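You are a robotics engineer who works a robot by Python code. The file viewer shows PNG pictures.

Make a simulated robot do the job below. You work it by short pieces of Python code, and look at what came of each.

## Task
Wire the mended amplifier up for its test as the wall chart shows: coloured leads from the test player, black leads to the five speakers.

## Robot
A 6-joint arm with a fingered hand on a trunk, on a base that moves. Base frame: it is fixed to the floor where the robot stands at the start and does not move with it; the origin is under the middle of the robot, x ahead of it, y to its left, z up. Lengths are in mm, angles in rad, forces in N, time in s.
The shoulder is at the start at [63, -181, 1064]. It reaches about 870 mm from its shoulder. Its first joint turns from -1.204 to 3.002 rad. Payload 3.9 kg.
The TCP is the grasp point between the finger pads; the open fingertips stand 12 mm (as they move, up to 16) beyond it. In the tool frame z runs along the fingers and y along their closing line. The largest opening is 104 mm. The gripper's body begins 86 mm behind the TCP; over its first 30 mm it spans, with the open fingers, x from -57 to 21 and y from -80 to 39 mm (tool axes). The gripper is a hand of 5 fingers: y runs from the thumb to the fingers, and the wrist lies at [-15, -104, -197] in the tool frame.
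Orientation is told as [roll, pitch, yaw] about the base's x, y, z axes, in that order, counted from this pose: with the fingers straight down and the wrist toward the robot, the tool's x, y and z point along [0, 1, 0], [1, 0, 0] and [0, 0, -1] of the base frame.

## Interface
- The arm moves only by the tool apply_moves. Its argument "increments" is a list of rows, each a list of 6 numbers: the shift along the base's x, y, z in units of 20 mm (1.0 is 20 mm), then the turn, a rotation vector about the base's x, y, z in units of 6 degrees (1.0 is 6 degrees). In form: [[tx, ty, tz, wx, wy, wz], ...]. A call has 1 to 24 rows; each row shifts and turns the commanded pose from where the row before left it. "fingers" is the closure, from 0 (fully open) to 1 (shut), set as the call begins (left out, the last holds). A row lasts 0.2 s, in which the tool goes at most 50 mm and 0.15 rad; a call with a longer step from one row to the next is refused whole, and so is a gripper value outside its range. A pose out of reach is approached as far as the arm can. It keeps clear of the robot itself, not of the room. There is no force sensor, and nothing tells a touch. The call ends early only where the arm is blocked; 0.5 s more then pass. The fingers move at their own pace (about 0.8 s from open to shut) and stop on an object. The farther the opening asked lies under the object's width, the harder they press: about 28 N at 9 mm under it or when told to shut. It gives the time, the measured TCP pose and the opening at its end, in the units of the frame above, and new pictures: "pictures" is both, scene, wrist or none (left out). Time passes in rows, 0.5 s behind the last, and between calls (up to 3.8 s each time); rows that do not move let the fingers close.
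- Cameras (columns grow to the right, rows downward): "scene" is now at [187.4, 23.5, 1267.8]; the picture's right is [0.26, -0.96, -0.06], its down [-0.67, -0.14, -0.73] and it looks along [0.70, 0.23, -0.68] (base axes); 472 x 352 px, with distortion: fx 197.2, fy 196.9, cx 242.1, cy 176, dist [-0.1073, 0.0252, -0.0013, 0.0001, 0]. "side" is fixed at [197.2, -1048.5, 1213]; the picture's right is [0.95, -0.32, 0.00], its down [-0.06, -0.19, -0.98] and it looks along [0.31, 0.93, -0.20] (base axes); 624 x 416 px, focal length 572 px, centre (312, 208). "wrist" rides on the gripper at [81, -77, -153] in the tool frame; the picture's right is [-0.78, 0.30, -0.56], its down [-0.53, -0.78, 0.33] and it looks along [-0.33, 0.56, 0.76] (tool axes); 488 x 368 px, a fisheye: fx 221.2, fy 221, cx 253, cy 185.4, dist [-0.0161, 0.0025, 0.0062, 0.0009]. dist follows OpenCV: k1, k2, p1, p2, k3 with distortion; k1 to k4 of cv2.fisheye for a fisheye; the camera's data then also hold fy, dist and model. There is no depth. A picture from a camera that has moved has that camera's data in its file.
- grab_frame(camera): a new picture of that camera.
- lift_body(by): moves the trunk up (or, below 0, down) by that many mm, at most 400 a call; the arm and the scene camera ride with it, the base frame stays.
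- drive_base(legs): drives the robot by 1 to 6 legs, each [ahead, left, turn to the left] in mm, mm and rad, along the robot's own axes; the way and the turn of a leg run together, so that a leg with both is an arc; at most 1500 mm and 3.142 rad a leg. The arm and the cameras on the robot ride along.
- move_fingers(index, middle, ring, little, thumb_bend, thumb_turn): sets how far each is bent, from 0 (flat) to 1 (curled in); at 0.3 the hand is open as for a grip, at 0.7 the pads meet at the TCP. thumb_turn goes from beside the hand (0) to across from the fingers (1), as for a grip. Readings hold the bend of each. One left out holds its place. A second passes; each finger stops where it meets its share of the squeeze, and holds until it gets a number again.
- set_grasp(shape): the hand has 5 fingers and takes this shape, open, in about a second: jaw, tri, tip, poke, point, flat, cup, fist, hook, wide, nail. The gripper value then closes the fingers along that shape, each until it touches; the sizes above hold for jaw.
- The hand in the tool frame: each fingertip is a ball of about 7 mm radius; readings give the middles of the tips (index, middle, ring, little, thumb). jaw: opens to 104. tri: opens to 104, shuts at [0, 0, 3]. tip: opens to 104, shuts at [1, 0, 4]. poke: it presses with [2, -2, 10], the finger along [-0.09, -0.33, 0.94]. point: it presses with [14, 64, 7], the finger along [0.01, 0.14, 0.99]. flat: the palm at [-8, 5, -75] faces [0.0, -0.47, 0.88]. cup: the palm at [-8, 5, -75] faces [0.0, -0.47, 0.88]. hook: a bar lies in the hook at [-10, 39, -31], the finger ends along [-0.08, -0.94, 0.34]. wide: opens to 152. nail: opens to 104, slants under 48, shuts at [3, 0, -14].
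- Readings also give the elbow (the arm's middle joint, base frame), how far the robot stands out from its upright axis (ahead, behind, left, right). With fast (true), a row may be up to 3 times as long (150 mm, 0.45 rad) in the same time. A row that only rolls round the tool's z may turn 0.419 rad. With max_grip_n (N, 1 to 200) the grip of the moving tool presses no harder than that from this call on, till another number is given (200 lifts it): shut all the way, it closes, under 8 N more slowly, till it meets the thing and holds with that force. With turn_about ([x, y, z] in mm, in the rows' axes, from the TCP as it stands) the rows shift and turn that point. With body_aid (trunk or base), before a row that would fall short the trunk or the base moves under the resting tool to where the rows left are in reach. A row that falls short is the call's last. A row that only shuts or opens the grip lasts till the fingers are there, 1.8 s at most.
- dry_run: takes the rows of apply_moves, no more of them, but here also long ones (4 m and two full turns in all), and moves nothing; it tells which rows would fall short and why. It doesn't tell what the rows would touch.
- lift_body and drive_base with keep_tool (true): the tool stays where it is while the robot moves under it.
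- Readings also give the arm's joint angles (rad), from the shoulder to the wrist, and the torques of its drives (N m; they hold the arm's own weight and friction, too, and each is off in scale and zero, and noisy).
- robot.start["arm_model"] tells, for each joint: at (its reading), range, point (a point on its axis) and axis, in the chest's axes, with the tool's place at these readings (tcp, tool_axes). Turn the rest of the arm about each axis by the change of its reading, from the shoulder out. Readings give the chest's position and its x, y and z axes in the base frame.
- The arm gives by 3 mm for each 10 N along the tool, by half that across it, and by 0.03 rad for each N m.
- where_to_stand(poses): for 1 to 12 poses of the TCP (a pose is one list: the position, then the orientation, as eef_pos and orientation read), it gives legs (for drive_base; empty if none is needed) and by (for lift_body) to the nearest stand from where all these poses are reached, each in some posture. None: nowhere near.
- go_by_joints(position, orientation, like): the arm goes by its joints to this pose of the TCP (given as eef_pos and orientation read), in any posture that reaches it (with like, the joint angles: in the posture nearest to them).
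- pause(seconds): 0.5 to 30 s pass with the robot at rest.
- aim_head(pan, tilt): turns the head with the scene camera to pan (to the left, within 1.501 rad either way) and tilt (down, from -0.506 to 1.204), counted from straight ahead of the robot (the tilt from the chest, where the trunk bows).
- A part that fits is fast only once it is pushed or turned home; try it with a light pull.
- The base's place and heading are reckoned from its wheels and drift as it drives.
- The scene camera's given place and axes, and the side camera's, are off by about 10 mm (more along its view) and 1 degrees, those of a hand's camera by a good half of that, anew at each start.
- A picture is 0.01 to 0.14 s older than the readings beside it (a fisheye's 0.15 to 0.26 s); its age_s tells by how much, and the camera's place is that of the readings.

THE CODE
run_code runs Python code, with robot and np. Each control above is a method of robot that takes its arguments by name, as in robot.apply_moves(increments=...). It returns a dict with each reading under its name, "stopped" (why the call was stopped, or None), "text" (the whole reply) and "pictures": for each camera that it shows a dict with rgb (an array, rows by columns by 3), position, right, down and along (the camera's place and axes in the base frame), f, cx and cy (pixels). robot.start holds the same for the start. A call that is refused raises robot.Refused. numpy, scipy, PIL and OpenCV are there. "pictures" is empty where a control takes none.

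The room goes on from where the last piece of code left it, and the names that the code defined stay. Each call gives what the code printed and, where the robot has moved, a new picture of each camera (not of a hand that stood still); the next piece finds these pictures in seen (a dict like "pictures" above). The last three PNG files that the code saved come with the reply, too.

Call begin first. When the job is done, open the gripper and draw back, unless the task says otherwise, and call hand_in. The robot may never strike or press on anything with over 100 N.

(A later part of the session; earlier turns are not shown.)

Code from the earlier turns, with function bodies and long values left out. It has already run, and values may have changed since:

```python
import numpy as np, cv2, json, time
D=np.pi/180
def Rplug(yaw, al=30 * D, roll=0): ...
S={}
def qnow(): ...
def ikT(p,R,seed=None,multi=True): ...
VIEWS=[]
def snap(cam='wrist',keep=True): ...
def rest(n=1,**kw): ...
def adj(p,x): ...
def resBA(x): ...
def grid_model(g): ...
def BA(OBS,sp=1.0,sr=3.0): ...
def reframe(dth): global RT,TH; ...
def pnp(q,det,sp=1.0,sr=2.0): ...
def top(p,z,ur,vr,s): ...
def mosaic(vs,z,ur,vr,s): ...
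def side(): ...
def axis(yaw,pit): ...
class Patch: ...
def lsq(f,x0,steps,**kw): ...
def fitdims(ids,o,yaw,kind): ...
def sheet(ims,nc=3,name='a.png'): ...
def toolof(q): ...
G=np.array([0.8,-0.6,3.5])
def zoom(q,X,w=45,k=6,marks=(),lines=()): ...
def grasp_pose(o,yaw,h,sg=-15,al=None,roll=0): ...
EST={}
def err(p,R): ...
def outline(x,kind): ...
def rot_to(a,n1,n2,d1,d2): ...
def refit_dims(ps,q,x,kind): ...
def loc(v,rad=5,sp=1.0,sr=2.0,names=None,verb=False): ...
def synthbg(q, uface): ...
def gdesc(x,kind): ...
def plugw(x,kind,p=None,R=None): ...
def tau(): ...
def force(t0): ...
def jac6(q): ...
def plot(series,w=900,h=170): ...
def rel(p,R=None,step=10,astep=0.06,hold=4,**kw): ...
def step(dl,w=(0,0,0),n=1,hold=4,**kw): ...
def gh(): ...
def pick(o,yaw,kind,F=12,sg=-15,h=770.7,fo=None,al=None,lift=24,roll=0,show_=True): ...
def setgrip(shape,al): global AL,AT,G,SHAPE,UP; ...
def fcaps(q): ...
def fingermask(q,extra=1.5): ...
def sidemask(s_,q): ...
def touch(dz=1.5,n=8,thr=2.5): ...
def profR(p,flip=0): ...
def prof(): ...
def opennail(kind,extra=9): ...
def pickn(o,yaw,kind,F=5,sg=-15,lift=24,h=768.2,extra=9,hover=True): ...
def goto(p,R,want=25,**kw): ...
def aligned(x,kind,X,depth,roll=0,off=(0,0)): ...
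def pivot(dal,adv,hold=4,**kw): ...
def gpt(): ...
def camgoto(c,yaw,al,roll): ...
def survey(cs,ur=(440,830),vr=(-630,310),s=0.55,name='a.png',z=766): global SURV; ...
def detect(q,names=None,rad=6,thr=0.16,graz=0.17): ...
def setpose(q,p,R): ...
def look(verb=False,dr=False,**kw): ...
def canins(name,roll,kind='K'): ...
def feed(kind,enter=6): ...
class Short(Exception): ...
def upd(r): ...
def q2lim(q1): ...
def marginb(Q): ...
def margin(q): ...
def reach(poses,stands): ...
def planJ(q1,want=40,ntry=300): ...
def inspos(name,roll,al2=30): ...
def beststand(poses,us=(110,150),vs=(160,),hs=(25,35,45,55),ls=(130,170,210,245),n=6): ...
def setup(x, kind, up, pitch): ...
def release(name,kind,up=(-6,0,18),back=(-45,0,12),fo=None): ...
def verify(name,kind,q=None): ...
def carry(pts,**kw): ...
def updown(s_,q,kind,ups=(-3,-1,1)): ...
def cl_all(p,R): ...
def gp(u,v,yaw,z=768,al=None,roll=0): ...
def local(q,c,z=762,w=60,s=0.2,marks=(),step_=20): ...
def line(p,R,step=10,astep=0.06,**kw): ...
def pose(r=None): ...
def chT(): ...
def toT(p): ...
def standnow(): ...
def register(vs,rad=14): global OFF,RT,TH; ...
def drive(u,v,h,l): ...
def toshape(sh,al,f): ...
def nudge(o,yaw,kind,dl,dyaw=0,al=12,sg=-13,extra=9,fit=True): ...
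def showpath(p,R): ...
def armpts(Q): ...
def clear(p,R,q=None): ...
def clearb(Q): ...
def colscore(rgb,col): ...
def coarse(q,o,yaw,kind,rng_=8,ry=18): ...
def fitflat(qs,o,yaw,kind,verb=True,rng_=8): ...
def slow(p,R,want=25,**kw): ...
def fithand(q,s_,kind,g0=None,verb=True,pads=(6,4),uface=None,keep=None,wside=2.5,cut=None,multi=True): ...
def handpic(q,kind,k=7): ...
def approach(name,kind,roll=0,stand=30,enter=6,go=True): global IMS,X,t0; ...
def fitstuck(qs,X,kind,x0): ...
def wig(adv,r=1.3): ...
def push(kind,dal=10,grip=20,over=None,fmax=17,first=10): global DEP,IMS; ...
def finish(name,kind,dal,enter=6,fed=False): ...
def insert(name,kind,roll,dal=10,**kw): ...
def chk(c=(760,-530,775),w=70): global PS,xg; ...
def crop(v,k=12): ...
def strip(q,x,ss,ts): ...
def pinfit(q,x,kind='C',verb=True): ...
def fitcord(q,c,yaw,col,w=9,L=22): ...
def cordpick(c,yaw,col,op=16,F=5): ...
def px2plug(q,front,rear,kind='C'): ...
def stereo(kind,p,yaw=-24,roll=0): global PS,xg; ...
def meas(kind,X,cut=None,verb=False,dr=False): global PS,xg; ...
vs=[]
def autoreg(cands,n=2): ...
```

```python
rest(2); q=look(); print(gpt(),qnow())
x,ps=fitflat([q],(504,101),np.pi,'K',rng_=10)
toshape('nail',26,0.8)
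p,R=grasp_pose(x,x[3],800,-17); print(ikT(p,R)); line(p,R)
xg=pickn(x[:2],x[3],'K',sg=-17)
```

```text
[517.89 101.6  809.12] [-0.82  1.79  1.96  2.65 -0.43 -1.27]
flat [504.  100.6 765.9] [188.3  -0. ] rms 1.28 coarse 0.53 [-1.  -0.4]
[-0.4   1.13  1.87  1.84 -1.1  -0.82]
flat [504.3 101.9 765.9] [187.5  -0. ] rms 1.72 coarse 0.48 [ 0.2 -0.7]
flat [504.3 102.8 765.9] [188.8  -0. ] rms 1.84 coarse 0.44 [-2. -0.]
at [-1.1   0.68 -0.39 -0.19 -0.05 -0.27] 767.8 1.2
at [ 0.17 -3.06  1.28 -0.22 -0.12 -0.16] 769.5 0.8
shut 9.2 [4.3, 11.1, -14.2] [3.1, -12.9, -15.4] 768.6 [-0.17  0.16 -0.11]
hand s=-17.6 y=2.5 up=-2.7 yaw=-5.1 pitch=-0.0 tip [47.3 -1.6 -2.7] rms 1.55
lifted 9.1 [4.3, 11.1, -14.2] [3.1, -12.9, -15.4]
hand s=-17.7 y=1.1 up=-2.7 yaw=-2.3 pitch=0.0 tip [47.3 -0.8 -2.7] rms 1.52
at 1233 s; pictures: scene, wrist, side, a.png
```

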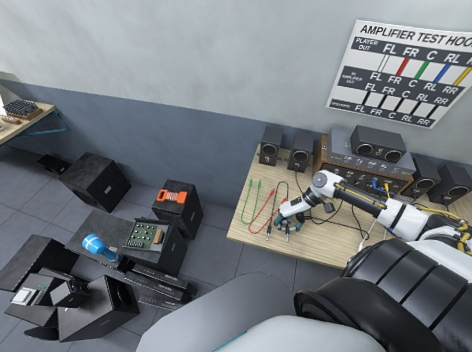

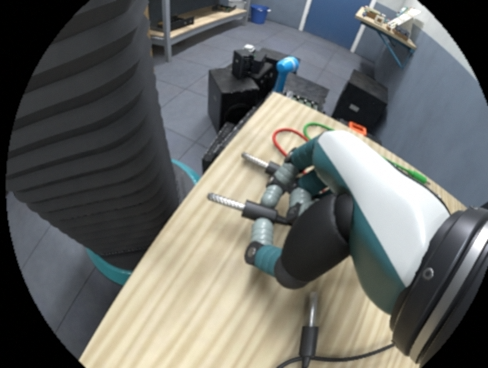

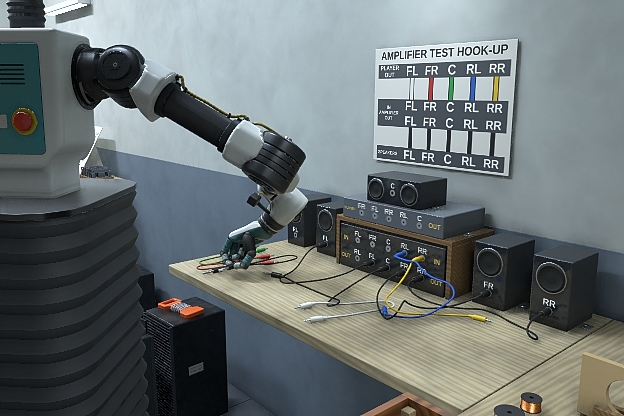

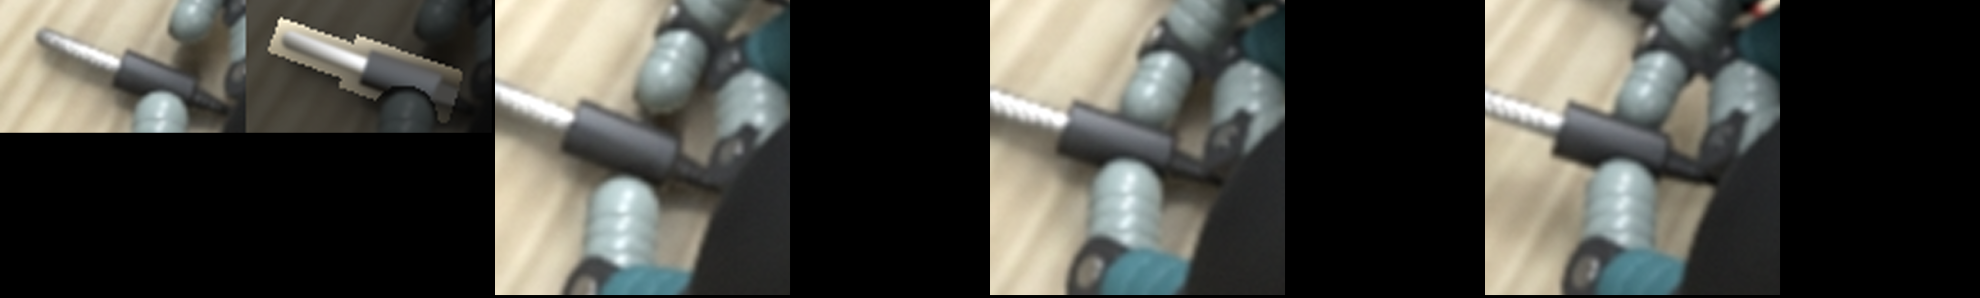

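```python
rest(3,fingers=1.0,max_grip_n=8)
line(*gp(535,100,180,812))
pa=showpath(*gp(600,70,95,830))
print(reach([gp(600,70,95,830),gp(640,30,50,825),gp(670,-20,10,815),gp(690,-53,0,810)],[standnow()])[0])
```

```text
Traceback (most recent call last):
  File "code167", line 4, in <module>
    pa=showpath(*gp(600,70,95,830))
  File "code94", line 21, in showpath
    q1=ikT(p,R); pa=planJ(q1,25)
                    ~~~~~^^^^^^^
  File "code62", line 16, in planJ
    qa=qnow(); ts=np.linspace(0,1,25)[:,None]; ce=clearb(np.array([qa,q1]))[0]
                                                         ~~~~~~~~^^^^^^^^^
ValueError: setting an array element with a sequence. The requested array has an inhomogeneous shape after 1 dimensions. The detected shape was (2,) + inhomogeneous part.
at 1236 s; pictures: scene, wrist, side
```

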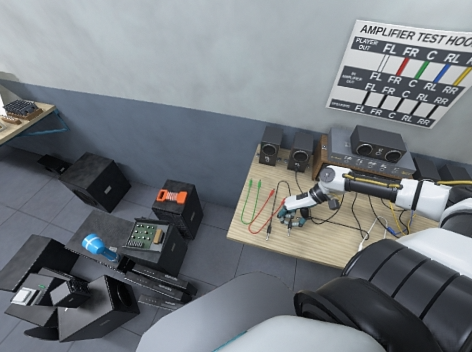

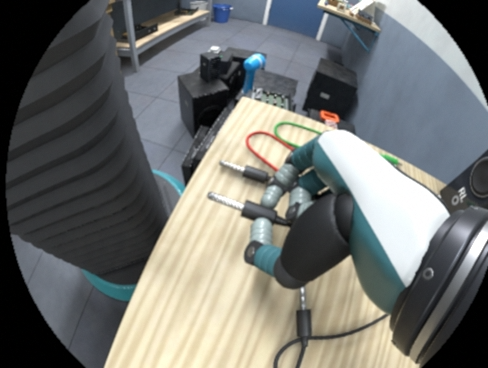

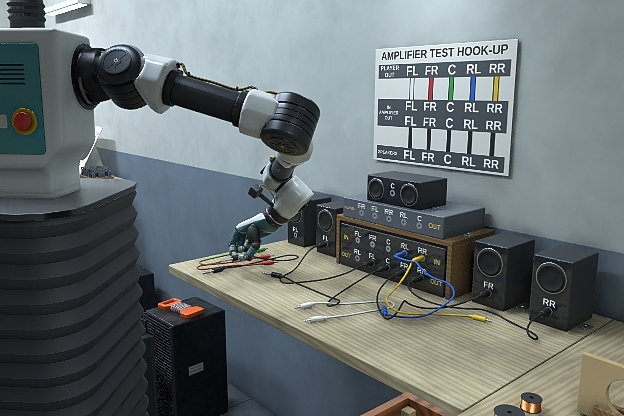

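```python
print(qnow())
print(reach([gp(600,70,95,830),gp(640,30,50,825),gp(640,30,30,825),gp(670,-20,10,815),gp(690,-53,0,810)],[standnow()])[0])
pa=showpath(*gp(640,20,25,825))
```

```text
[-0.52  1.32  1.89  2.03 -0.85 -0.81]
[[-1.    0.41  0.46  0.34  0.29]]
[533.  95. 813.] yaw -180 pitch 1 (48.9, 11)
[542.  83. 811.] yaw 173 pitch -2 (40.7, 11)
[560.  78. 810.] yaw 162 pitch -9 (36.1, 15)
[580.  76. 810.] yaw 146 pitch -18 (35.5, 15)
[598.  75. 811.] yaw 129 pitch -24 (40.2, 15)
[615.  73. 813.] yaw 109 pitch -28 (48.0, 15)
[629.  67. 816.] yaw 88 pitch -27 (56.7, 15)
[639.  58. 818.] yaw 69 pitch -22 (58.6, 16)
[644.  45. 821.] yaw 50 pitch -15 (58.1, 16)
[644.  30. 824.] yaw 34 pitch -6 (58.8, 16)
[640.  20. 825.] yaw 25 pitch -0 (59.8, 16)
at 1236 s; pictures: none, as the robot has not moved
```

```python
slow(*gp(640,20,25,830))
carry([(680,-40,818,0)])
q=look(); xg,PS=fithand(q,None,'K',xg,keep=xg); print(S['opening'])
xg=setup(xg,'K',-2.4,1.2)
approach('outRL','K',roll=0,stand=36,go=False)
```

```text
hand s=-17.9 y=-0.7 up=-2.7 yaw=-2.9 pitch=0.0 tip [47.4 -3.1 -2.6] rms 1.14
8.4
hand s=-17.7 y=-0.5 up=-2.4 yaw=-6.1 pitch=1.2 tip [47.  -5.5 -1.4] rms 0.95
[-35.46   2.89  -0.09] [ 1.    0.05 -0.  ] 2 True
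[-29.83   0.11   0.02] [ 1. -0. -0.] 2 True
[-10.95  -0.38   0.27] [ 1. -0. -0.] 1 [ 0.07 -0.44 -0.02]
[-4.15  0.53  0.39] [ 1.  0. -0.] 2 [-0.01  0.06 -0.59]
at 1258 s; pictures: scene, wrist, side, a.png
```

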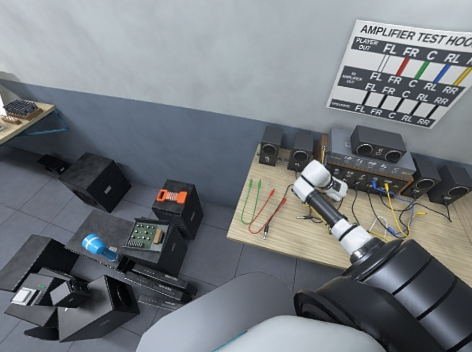

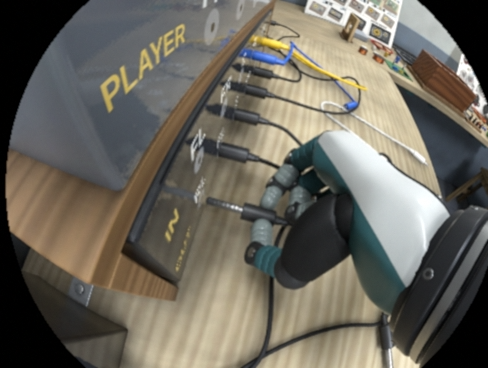

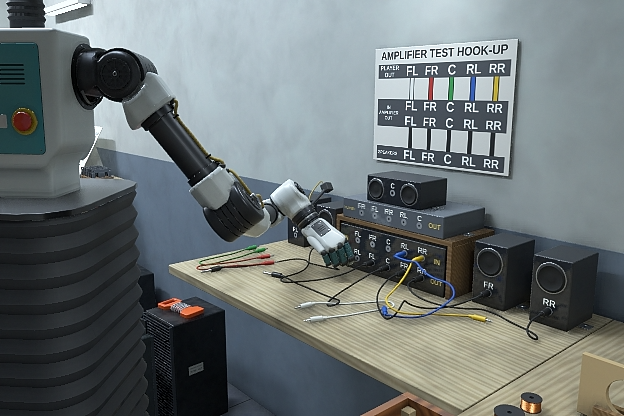

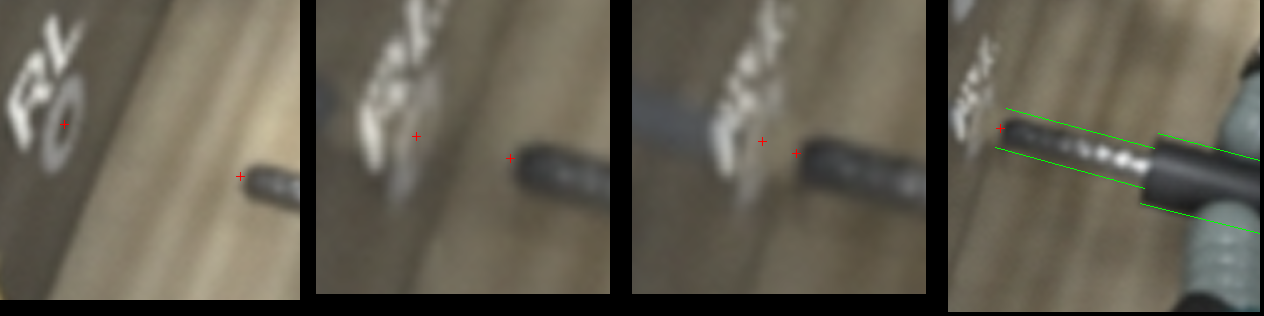

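```python
print(cl_all(EST['p']+[36,0,0],EST['R']))
dal=0 if cl_all(EST['p']+[42,0,0],EST['R'])[:5].min()>8 else 8
print(dal); finish('outRL','K',dal,enter=8)
```

```text
[15. 34. 53. 29. 23. 63. 45. 19. 11. 36. 37. 35. 37. 24. 21. 16.  0.]
0
  feed cmd -2.2  read -1.5 [-0.21  0.29  0.02]
  feed cmd -0.2  read -0.4 [ 0.89  0.07 -0.15]
  feed cmd 1.8  read 0.0 [ 3.8   0.07 -0.18]
  feed cmd 3.8  read 2.2 [ 5.66 -0.06 -0.07]
entered False (19.6, 0)
at 1263 s; pictures: scene, wrist, side, a.png
```

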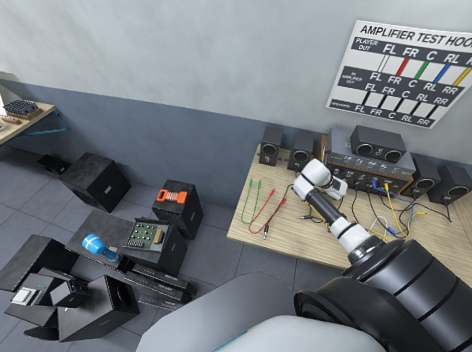

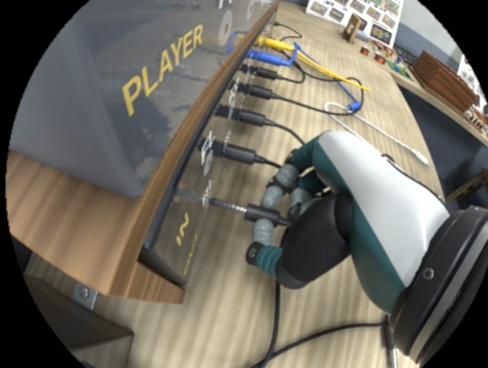

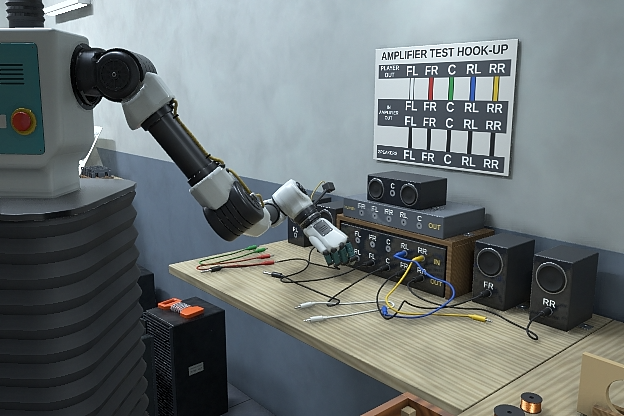

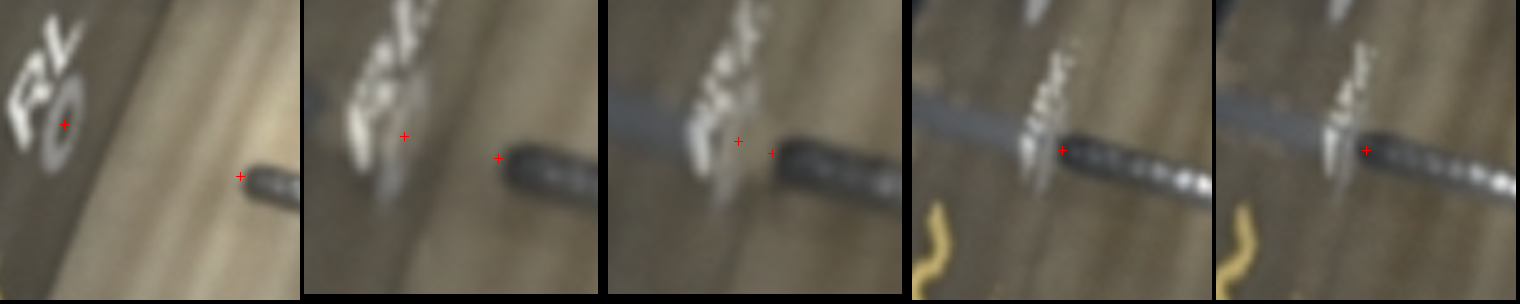

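```python
step([-20,0,0],n=3); step([-25,0,15],n=2)
print(reach([gp(690,-30,y,825) for y in (-15,-24,-30,-38)],[standnow()])[0])
q=look(); xg,PS=fithand(q,None,'K',xg,keep=xg)
ims=stereo('K',[690,-30,825],yaw=-26); sheet(ims,3)
```

```text
[[ 0.05 -1.   -1.   -1.  ]]
hand s=-16.5 y=-0.8 up=-2.4 yaw=-3.9 pitch=1.2 tip [45.9 -3.9 -1.5] rms 1.12
no IK [693.47 -32.25 810.87]
Traceback (most recent call last):
  File "code171", line 5, in <module>
    ims=stereo('K',[690,-30,825],yaw=-26); sheet(ims,3)
                                           ~~~~~^^^^^^^
  File "code26", line 4, in sheet
    h=max(i.shape[0] for i in ims);w=max(i.shape[1] for i in ims); nr=-(-len(ims)//nc); o=np.zeros((nr*(h+4),min(nc,len(ims))*(w+4),3),np.uint8)
                              ^^^
TypeError: 'NoneType' object is not iterable
at 1266 s; pictures: scene, wrist, side
```

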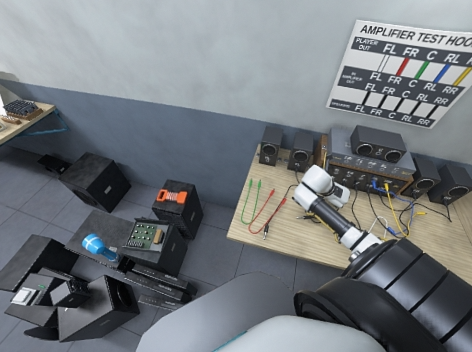

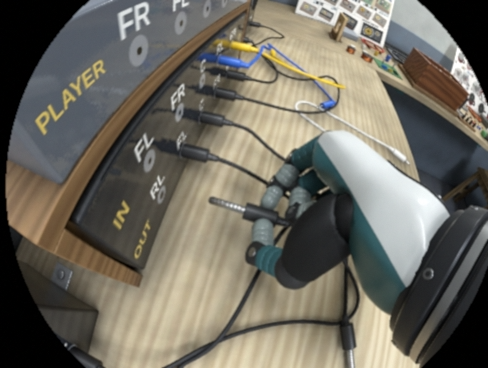

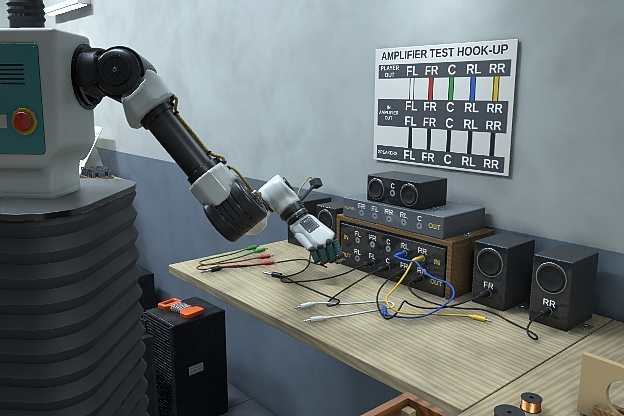

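```python
C_=[(u,v,y) for u,v in ((690,-30),(700,20),(710,60)) for y in (-8,-14,-20,-26)]
mg=reach([gp(u,v,y,820) for u,v,y in C_],[standnow()])[0][0]; print(mg.reshape(3,4))
u,v,y=min([c for c,m in zip(C_,mg) if m>0.08],key=lambda c:(c[2],c[1])); print(u,v,y)
ims=stereo('K',[u,v,820],yaw=y); sheet(ims,3); print(len(EST['q']['det']))
```

```text
[[ 0.14  0.07  0.02 -1.  ]
 [ 0.11  0.06  0.01 -1.  ]
 [ 0.12  0.07  0.02 -1.  ]]
690 -30 -8
hand s=-16.6 y=-0.8 up=-3.1 yaw=-2.5 pitch=-3.4 tip [45.9 -2.8 -5.8] rms 1.56
7
at 1267 s; pictures: scene, wrist, side, a.png
```

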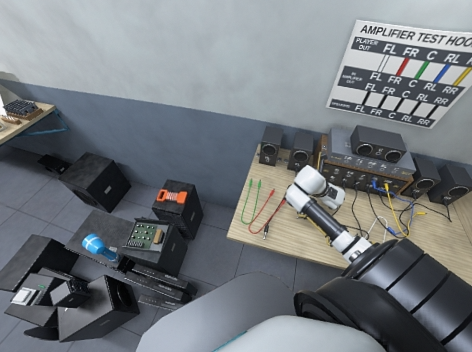

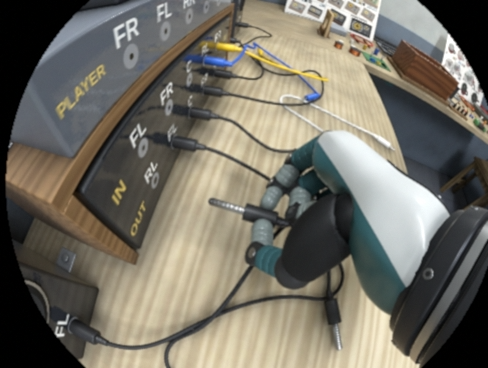

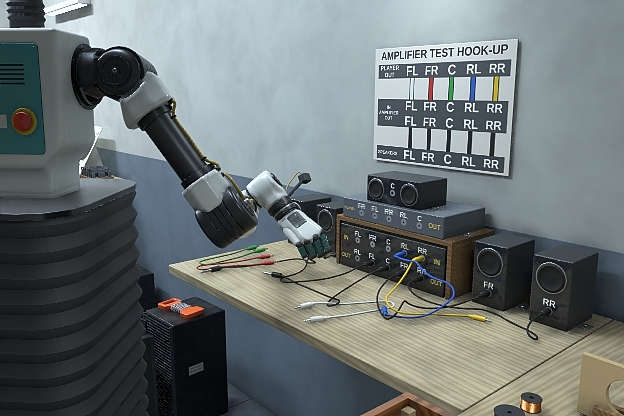

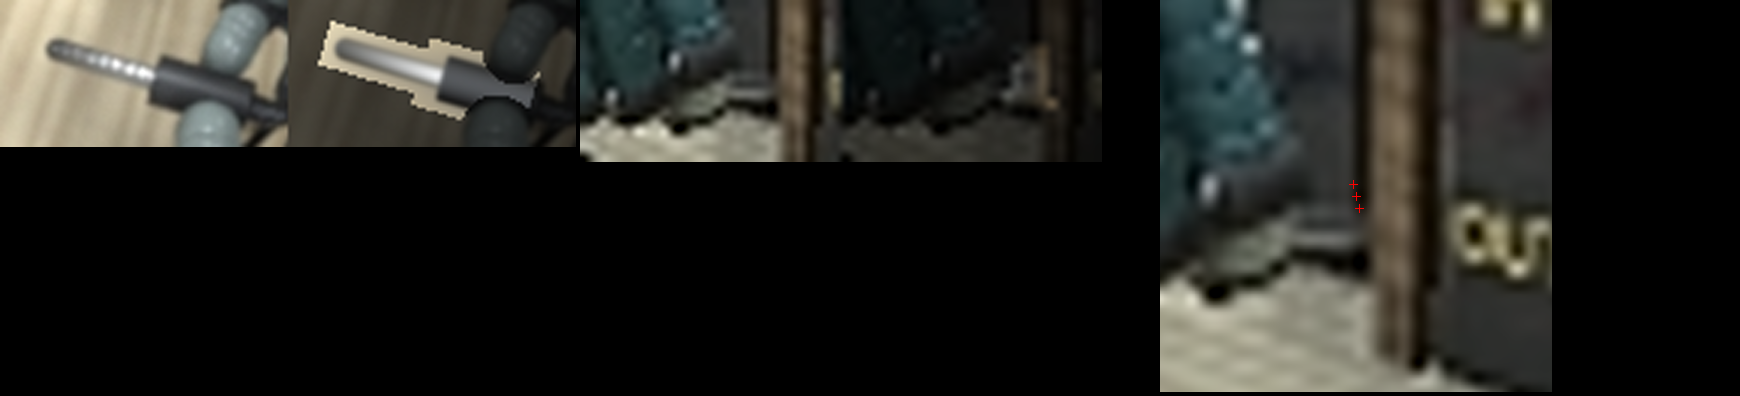

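```python
C_=[(u,v,y) for u,v in ((690,-20),(670,-20)) for y in (-4,-8,-14)]
mg=reach([gp(u,v,y,794) for u,v,y in C_],[standnow()])[0][0]; print(mg.reshape(2,3))
xg=setup(xg,'K',-2.7,-1)
ims=stereo('K',[680,-15,794],yaw=-10); sheet(ims,3); print(len(EST['q']['det']))
```

```text
[[0.24 0.2  0.14]
 [0.22 0.17 0.11]]
hand s=-16.6 y=-0.6 up=-3.4 yaw=-4.6 pitch=1.3 tip [46.1 -4.3 -2.3] rms 1.67
4
at 1269 s; pictures: scene, wrist, side, a.png
```

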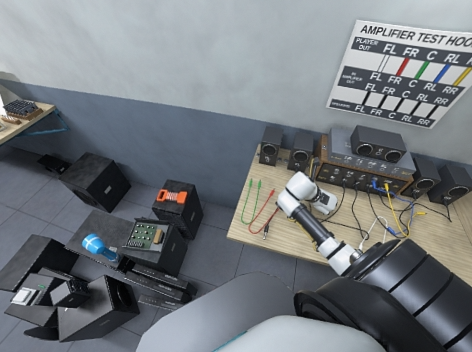

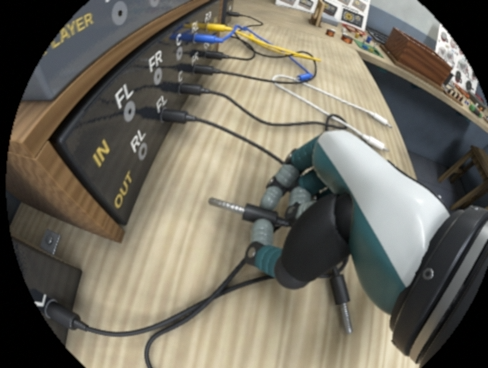

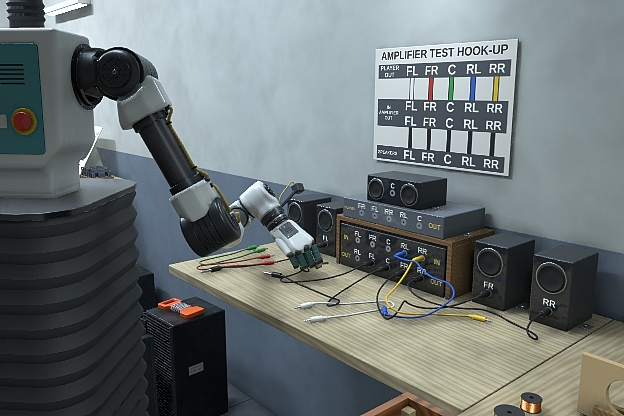

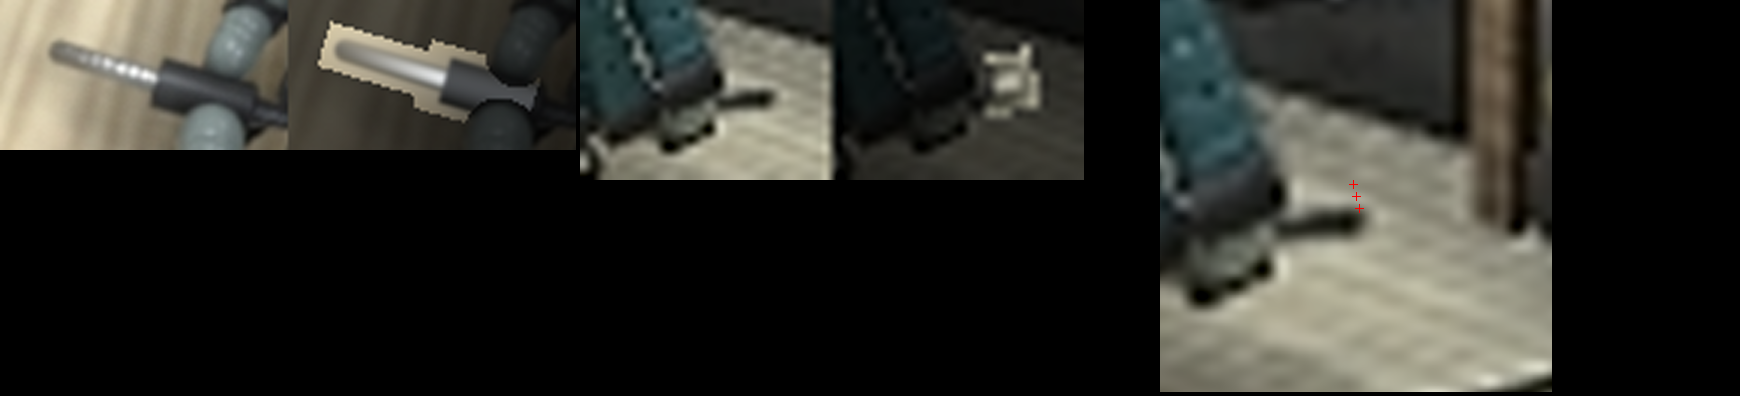

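```python
xg=setup(xg,'K',-2.9,-3.2); print(gdesc(xg,'K'))
step([0,0,15],n=2)
ok=approach('outRL','K',roll=0,stand=38,enter=8); print(ok)
```

```text
s=-16.9 y=-0.8 up=-2.9 yaw=-2.5 pitch=-3.1 tip [46.1 -2.8 -5.4]
hand s=-17.0 y=-0.9 up=-2.9 yaw=-2.3 pitch=-3.1 tip [46.3 -2.8 -5.4] rms 1.15
[-36.49   0.12   1.55] [ 1. -0.  0.] 5 True
[-32.36   0.17  -0.29] [1. 0. 0.] 5 True
[-10.91  -0.11   0.64] [1. 0. 0.] 3 [-0.14 -0.44 -0.5 ]
[-3.91  0.45 -0.46] [1. 0. 0.] 3 [-0.3   0.45  0.16]
  feed cmd -1.9  read -1.3 [-0.5   0.3   0.13]
  feed cmd 0.1  read 1.0 [-0.36  0.28  0.08]
  feed cmd 2.1  read 2.5 [ 0.29 -0.14  0.11]
  feed cmd 4.1  read 6.1 [-0.42  0.34  0.11]
  feed cmd 6.1  read 5.1 [-0.02  0.26  0.09]
  feed cmd 8.1  read 8.2 [-0.35  0.49  0.09]
True
at 1284 s; pictures: scene, wrist, side, a.png
```

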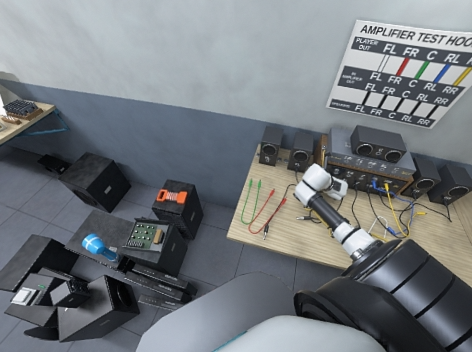

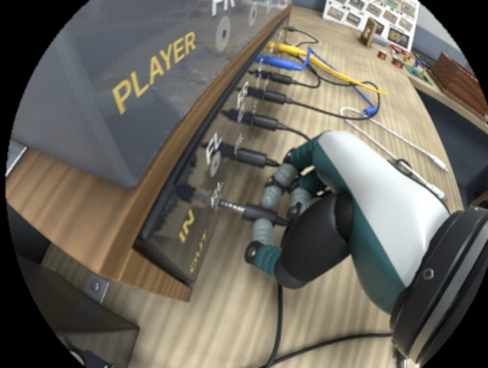

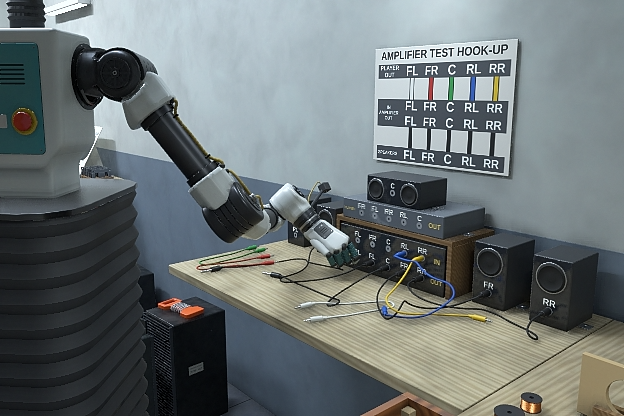

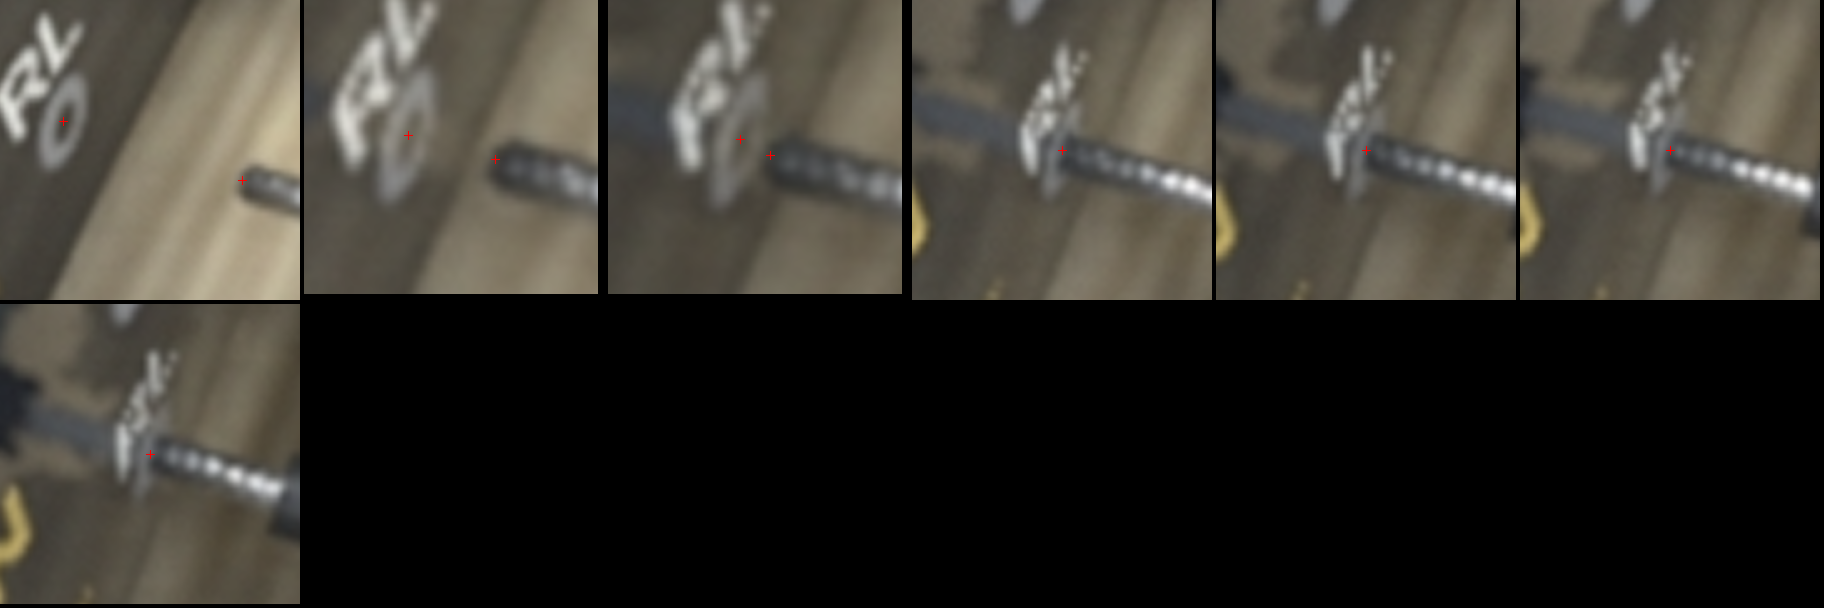

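```python
finish('outRL','K',0,fed=True)
```

```text
entered True (26.4, 16)
10/8.5:2.9N 13/11.1:4.5N 16/13.3:4.3N 19/17.6:5.1N 22/20.3:5.3N 25/21.8:9.9N 28/22.7:12.1N 31/25.8:9.7N 34/29.1:9.7N 37/33.8:9.5N 40/35.3:11.5N 43/37.7:13.3N 46/38.2:17.9N [17.9 -2.9 -1.9] 7.4
pull [-2.9  0.9 -0.8]
outRL gap by rear edge 1.00 rings 5
at 1304 s; pictures: scene, wrist, side, c.png, b.png
```

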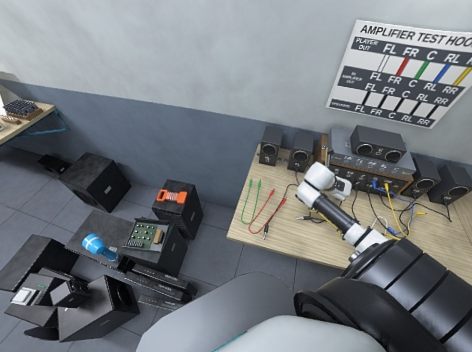

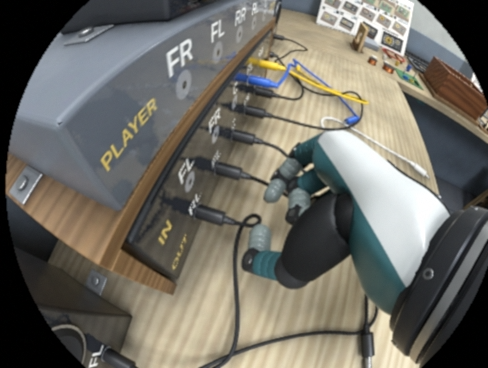

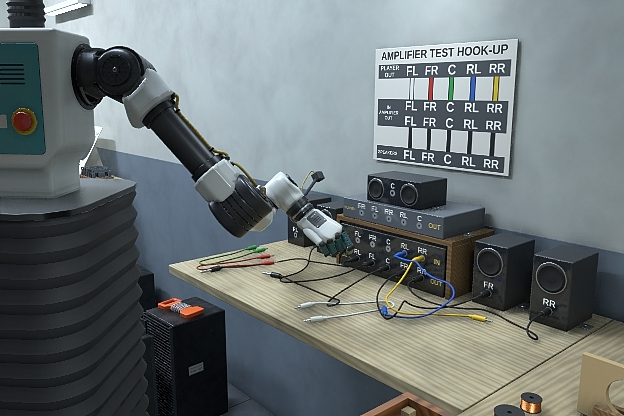

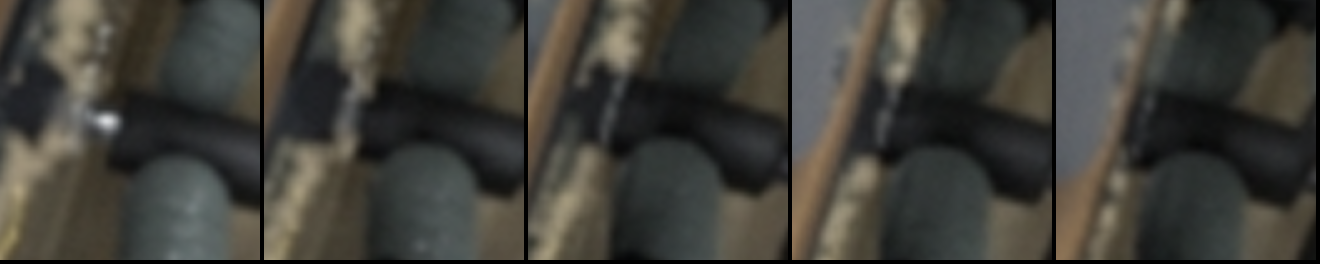

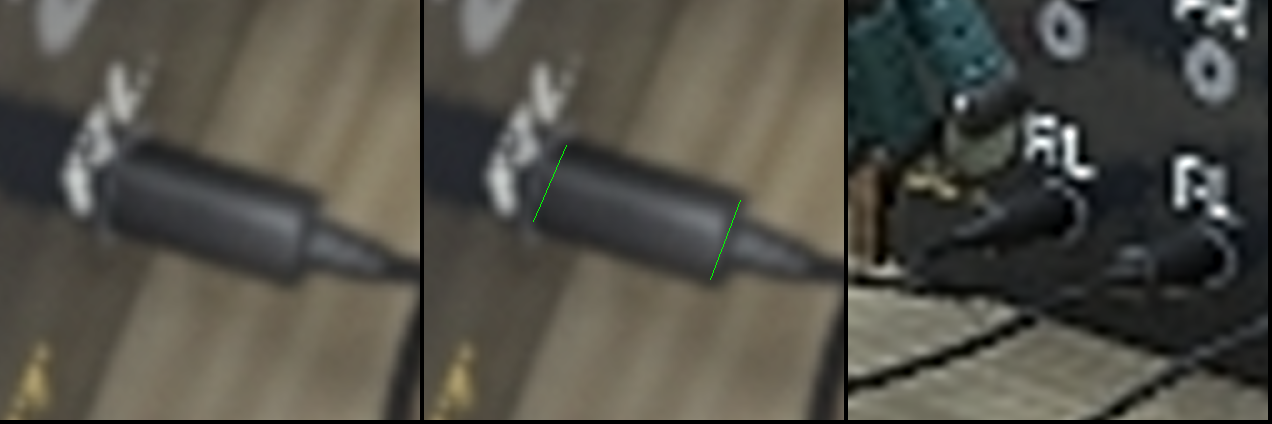

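```python
step([-25,10,25],n=3)
survey([([640,150,1000],60,-5,10),([580,230,1000],90,-5,10)],ur=(440,850),vr=(-120,320),s=0.42)
```

```text
at 1313 s; pictures: scene, wrist, side, a.png
```

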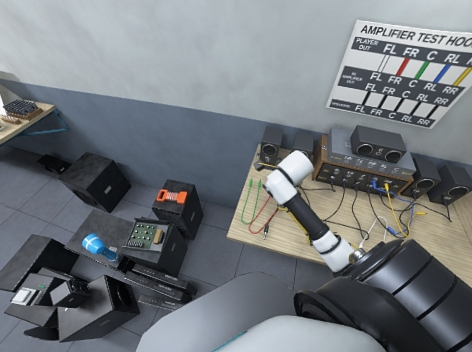

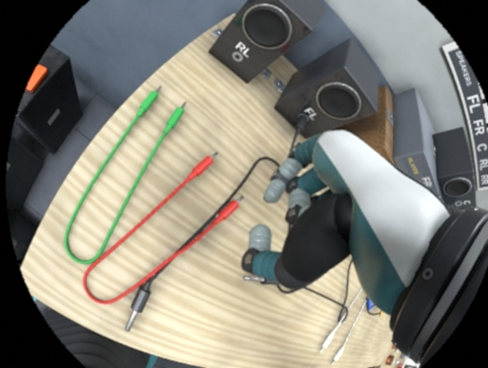

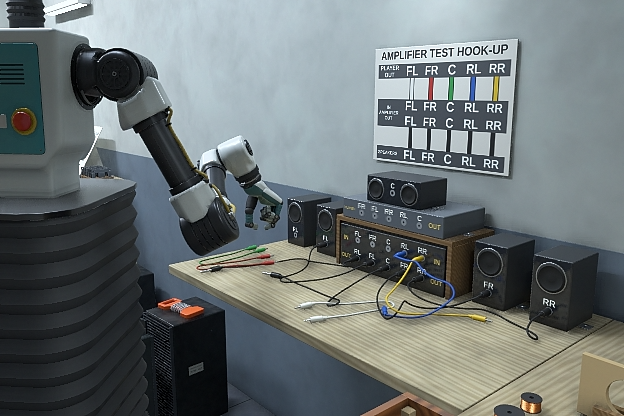

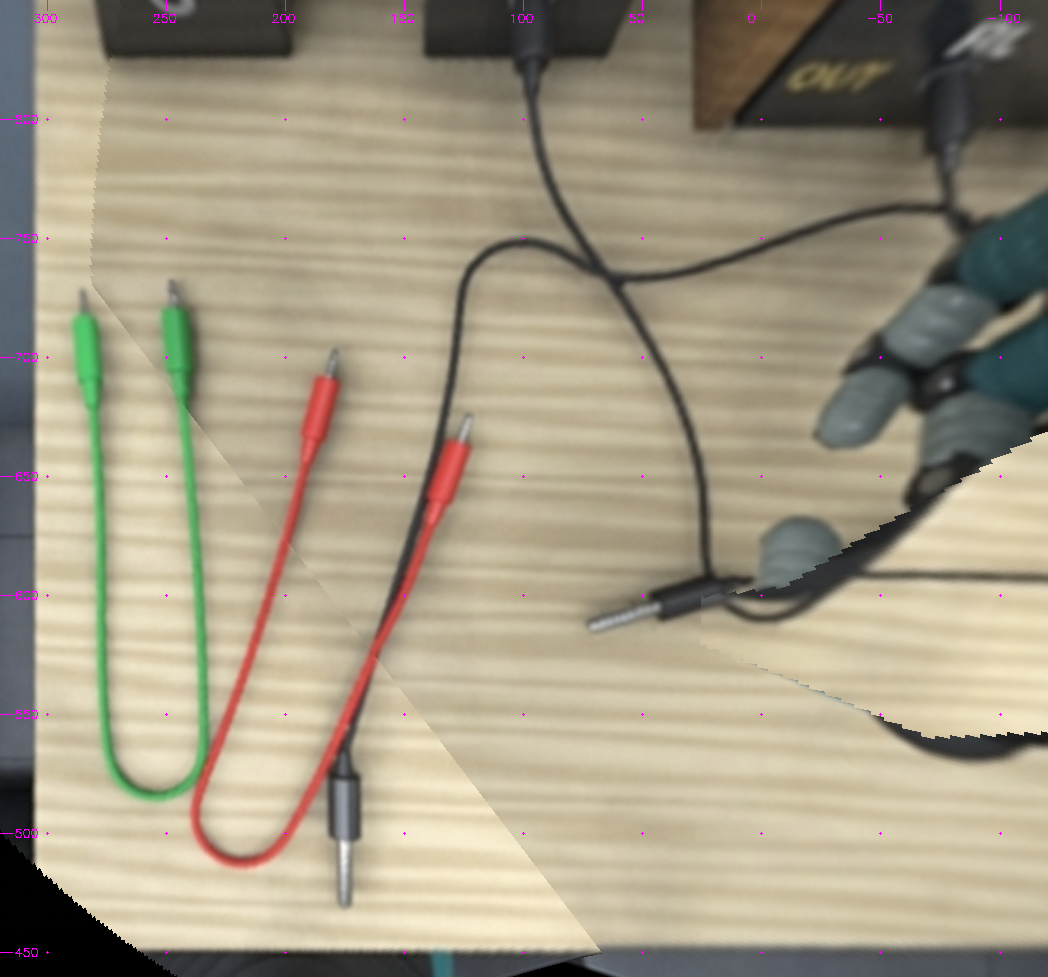

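```python
vq=[v for v in VIEWS if v['cam']=='wrist' and abs(v['tips'][0][1]-7.1)<0.6 and v['tips'][0][2]<-12][-1]
caps=fcaps(vq); print([(a.round(0),b.round(0),r) for a,b,r in caps])
def nbclear(al,roll,dv,s=-13,up=-3.3):
    R=Rplug(0,al*D,roll*D); c=G+up*np.array([np.sin(al*D),0,-np.cos(al*D)]); out=[]
    for A,B,r in caps:
        P_=(A+(B-A)*np.linspace(0,1,12)[:,None]-c)@R.T+[s,0,0]; t=np.clip(P_[:,0],-37,0)
        out.append((np.linalg.norm(P_-np.c_[t,np.full(12,dv),np.zeros(12)],axis=1)-r-5).min())
    return round(min(out),1)
for sp in (52,46):
    print(sp,[(roll,nbclear(32,roll,sp),nbclear(32,roll,-sp)) for roll in (-10,0,5,10,15,20,30)])
```

```text
[(array([  4.,   7., -14.]), array([  4.,  26., -20.]), 7.3), (array([  4.,  26., -20.]), array([  5.,  43., -36.]), 8.5), (array([  3., -13., -15.]), array([  3., -38., -19.]), 8.3), (array([  3., -38., -19.]), array([  3., -41., -55.]), 10)]
52 [(-10, np.float64(-1.8), np.float64(15.7)), (0, np.float64(0.9), np.float64(9.2)), (5, np.float64(3.2), np.float64(5.6)), (10, np.float64(6.0), np.float64(1.8)), (15, np.float64(9.1), np.float64(-2.2)), (20, np.float64(12.3), np.float64(-6.4)), (30, np.float64(18.9), np.float64(-9.9))]
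46 [(-10, np.float64(-7.5), np.float64(11.1)), (0, np.float64(-4.1), np.float64(5.4)), (5, np.float64(-1.2), np.float64(2.2)), (10, np.float64(1.9), np.float64(-1.2)), (15, np.float64(5.2), np.float64(-4.8)), (20, np.float64(8.5), np.float64(-8.4)), (30, np.float64(15.2), np.float64(-10.7))]
at 1313 s; pictures: none, as the robot has not moved
```

```python
setgrip('nail',27); COL='red'
x,ps=fitflat([SURV[0]],(691,183),-12*D,'C'); xr=x.copy()
P=[grasp_pose(x,x[3],h,-17) for h in (768,800)]+[gp(703,222,2),gp(703,246,2,772,15)]+inspos('inFR',0,33)+inspos('inC',6,35)+inspos('inFL',0,30)
print(reach(P,[standnow()])[0])
beststand(P,us=(106,140),vs=(100,160,185),hs=(30,38,45),ls=(170,210,245),n=8)
```

```text
flat [690.8 182.2 764.9] [-15.5  -0. ] rms 0.76 coarse 0.95 [-1.2  0.2]
[[ 0.18  0.1   0.2   0.24  0.02  0.25  0.3  -1.   -1.   -1.    0.27  0.32  0.4 ]]
[106. 185.  38. 210.] [0.16 0.15 0.15 0.2  0.5  0.55 0.54 0.3  0.47 0.42 0.42 0.49 0.59]
[106. 160.  38. 170.] [0.13 0.12 0.11 0.16 0.35 0.41 0.53 0.13 0.39 0.39 0.29 0.35 0.45]
[106. 185.  45. 245.] [0.13 0.21 0.23 0.16 0.28 0.39 0.36 0.07 0.26 0.22 0.38 0.45 0.46]
[106. 160.  38. 210.] [0.15 0.13 0.14 0.04 0.46 0.52 0.56 0.36 0.5  0.45 0.4  0.46 0.57]
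[140. 185.  38. 245.] [0.1  0.09 0.09 0.14 0.45 0.52 0.47 0.28 0.41 0.35 0.47 0.52 0.55]
[106. 160.  45. 245.] [ 0.09  0.18  0.22 -0.01  0.33  0.42  0.38  0.13  0.29  0.25  0.42  0.48  0.48]
[140. 185.  38. 210.] [0.09 0.08 0.07 0.11 0.41 0.5  0.47 0.11 0.31 0.3  0.38 0.43 0.52]
[140. 160.  38. 210.] [0.07 0.06 0.06 0.11 0.41 0.46 0.51 0.21 0.37 0.34 0.35 0.4  0.49]
at 1313 s; pictures: none, as the robot has not moved
```

```python
drive(106,170,39,210)
autoreg([(u,v,y,z,al) for z,al in ((870,10),(850,20),(870,25)) for u,v,y in ((680,-40,25),(670,20,40),(660,-60,10),(650,40,20))])
setgrip('nail',27)
print(reach([grasp_pose(xr,xr[3],h,-17) for h in (768,800,830)],[standnow()])[0])
carry([(660,150,830,0)])
xg=pickn(xr[:2],xr[3],'C',sg=-17.5,lift=20)
if xg is not None:
    rest(4,fingers=1.0,max_grip_n=8); rest(3); q=look(); xg=pinfit(q,xg)
```

```text
(109.2, 173.5, 0.68270361829131, 210.0) [627.81  96.84 891.1 ]
at (680, -40, 25, 870, 10)
at (670, 20, 40, 870, 10)
reg 8 [-0.21 -2.21 -0.38 -4.06  2.02 -1.54] 0.13
reg 9 [-1.   -1.25 -1.1  -3.11  0.63 -2.04] 0.08
turn mrad -0.5 shift [0.86 0.24 1.01] (110.1, 174.1, 0.6821715200129278, 210.0)
[[0.15 0.15 0.14]]
flat [691.4 182.3 764.9] [-13.3  -0. ] rms 1.02 coarse 0.86 [-0.3  0. ]
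flat [690.8 182.4 764.9] [-13.8  -0. ] rms 0.98 coarse 0.87 [1.4 0.1]
at [ 0.05  0.1   0.44  0.   -0.28  0.03] 768.6 -1.4
shut 6.0 [4.0, 9.1, -12.3] [3.3, -13.4, -14.8] 768.6 [-0.05  0.58 -1.53]
hand s=-18.4 y=-0.3 up=-3.7 yaw=-0.7 pitch=0.0 tip [32.  -0.7 -3.7] rms 1.37
lifted 5.0 [3.0, 8.3, -13.3] [2.3, -12.2, -15.7]
hand s=-18.2 y=-0.6 up=-3.7 yaw=-3.2 pitch=0.0 tip [31.9 -2.4 -3.7] rms 1.04
pin s=-18.8 y=-1.2 up=-3.7 yaw=0.6 pitch=0.0 tip [32.6 -0.8 -3.7] body off -0.04 w 10.4
at 1336 s; pictures: scene, wrist, side, a.png
```

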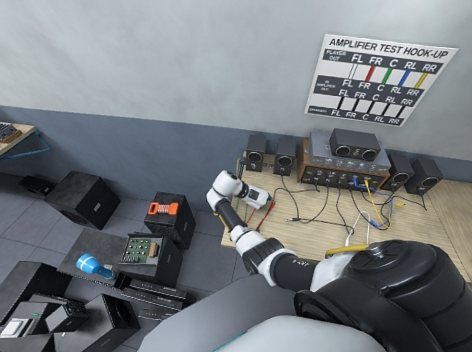

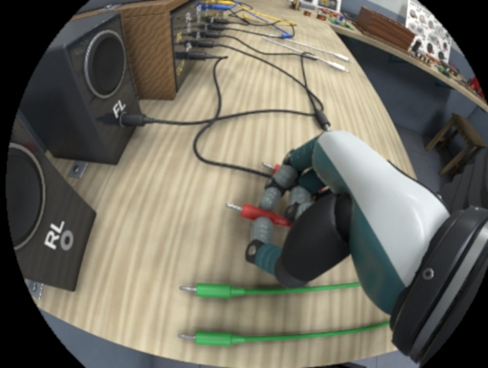

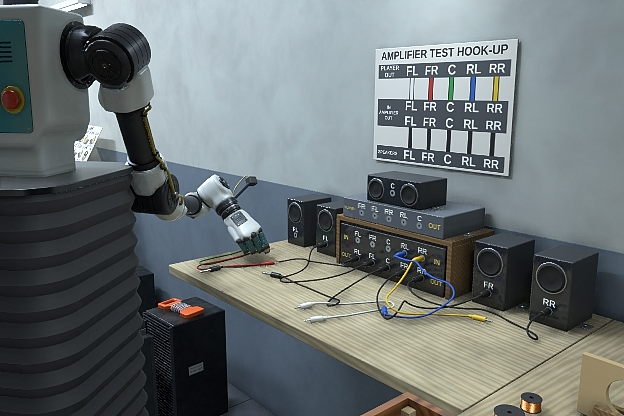

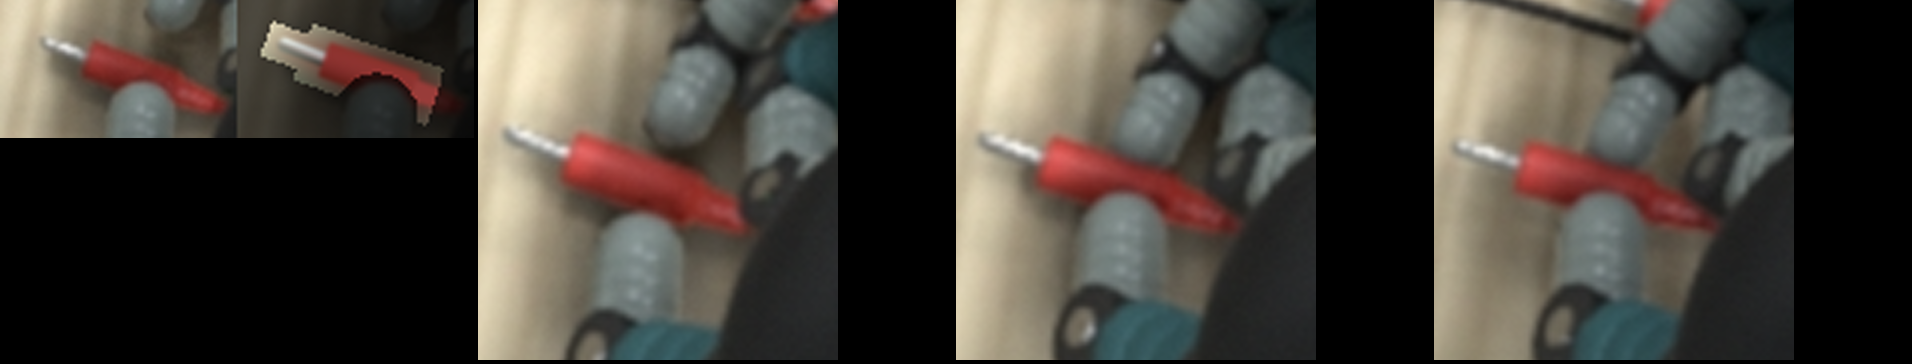

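```python
carry([(665,160,830,-5),(660,60,850,0),(680,-30,855,0)])
C_=[(u,v,z,y) for u,v,z in ((690,-30,850),(710,20,830),(700,-80,860)) for y in (-15,-22,-28,-35)]
mg=reach([gp(u,v,y,z) for u,v,z,y in C_],[standnow()])[0][0]; print(mg.reshape(3,4))
u,v,z,y=min([c for c,m in zip(C_,mg) if m>0.06],key=lambda c:(c[3],c[1])); print(u,v,z,y)
ims=stereo('C',[u,v,z],yaw=y); sheet(ims,3); print(len(EST['q']['det']))
```

```text
[[ 0.15  0.09  0.04 -1.  ]
 [ 0.23  0.17  0.12  0.07]
 [ 0.18  0.11  0.06  0.01]]
710 20 830 -35
pin s=-18.5 y=-1.2 up=-3.7 yaw=1.1 pitch=0.0 tip [32.2 -0.6 -3.7] body off -0.22 w 10.8
hand s=-18.2 y=-1.2 up=-2.3 yaw=-2.0 pitch=-1.1 tip [31.8 -2.3 -2.9] rms 2.39
pin s=-18.4 y=-1.9 up=-2.3 yaw=1.6 pitch=-1.1 tip [32.1 -1.  -2.9] body off -0.22 w 10.7
0
at 1343 s; pictures: scene, wrist, side, a.png
```

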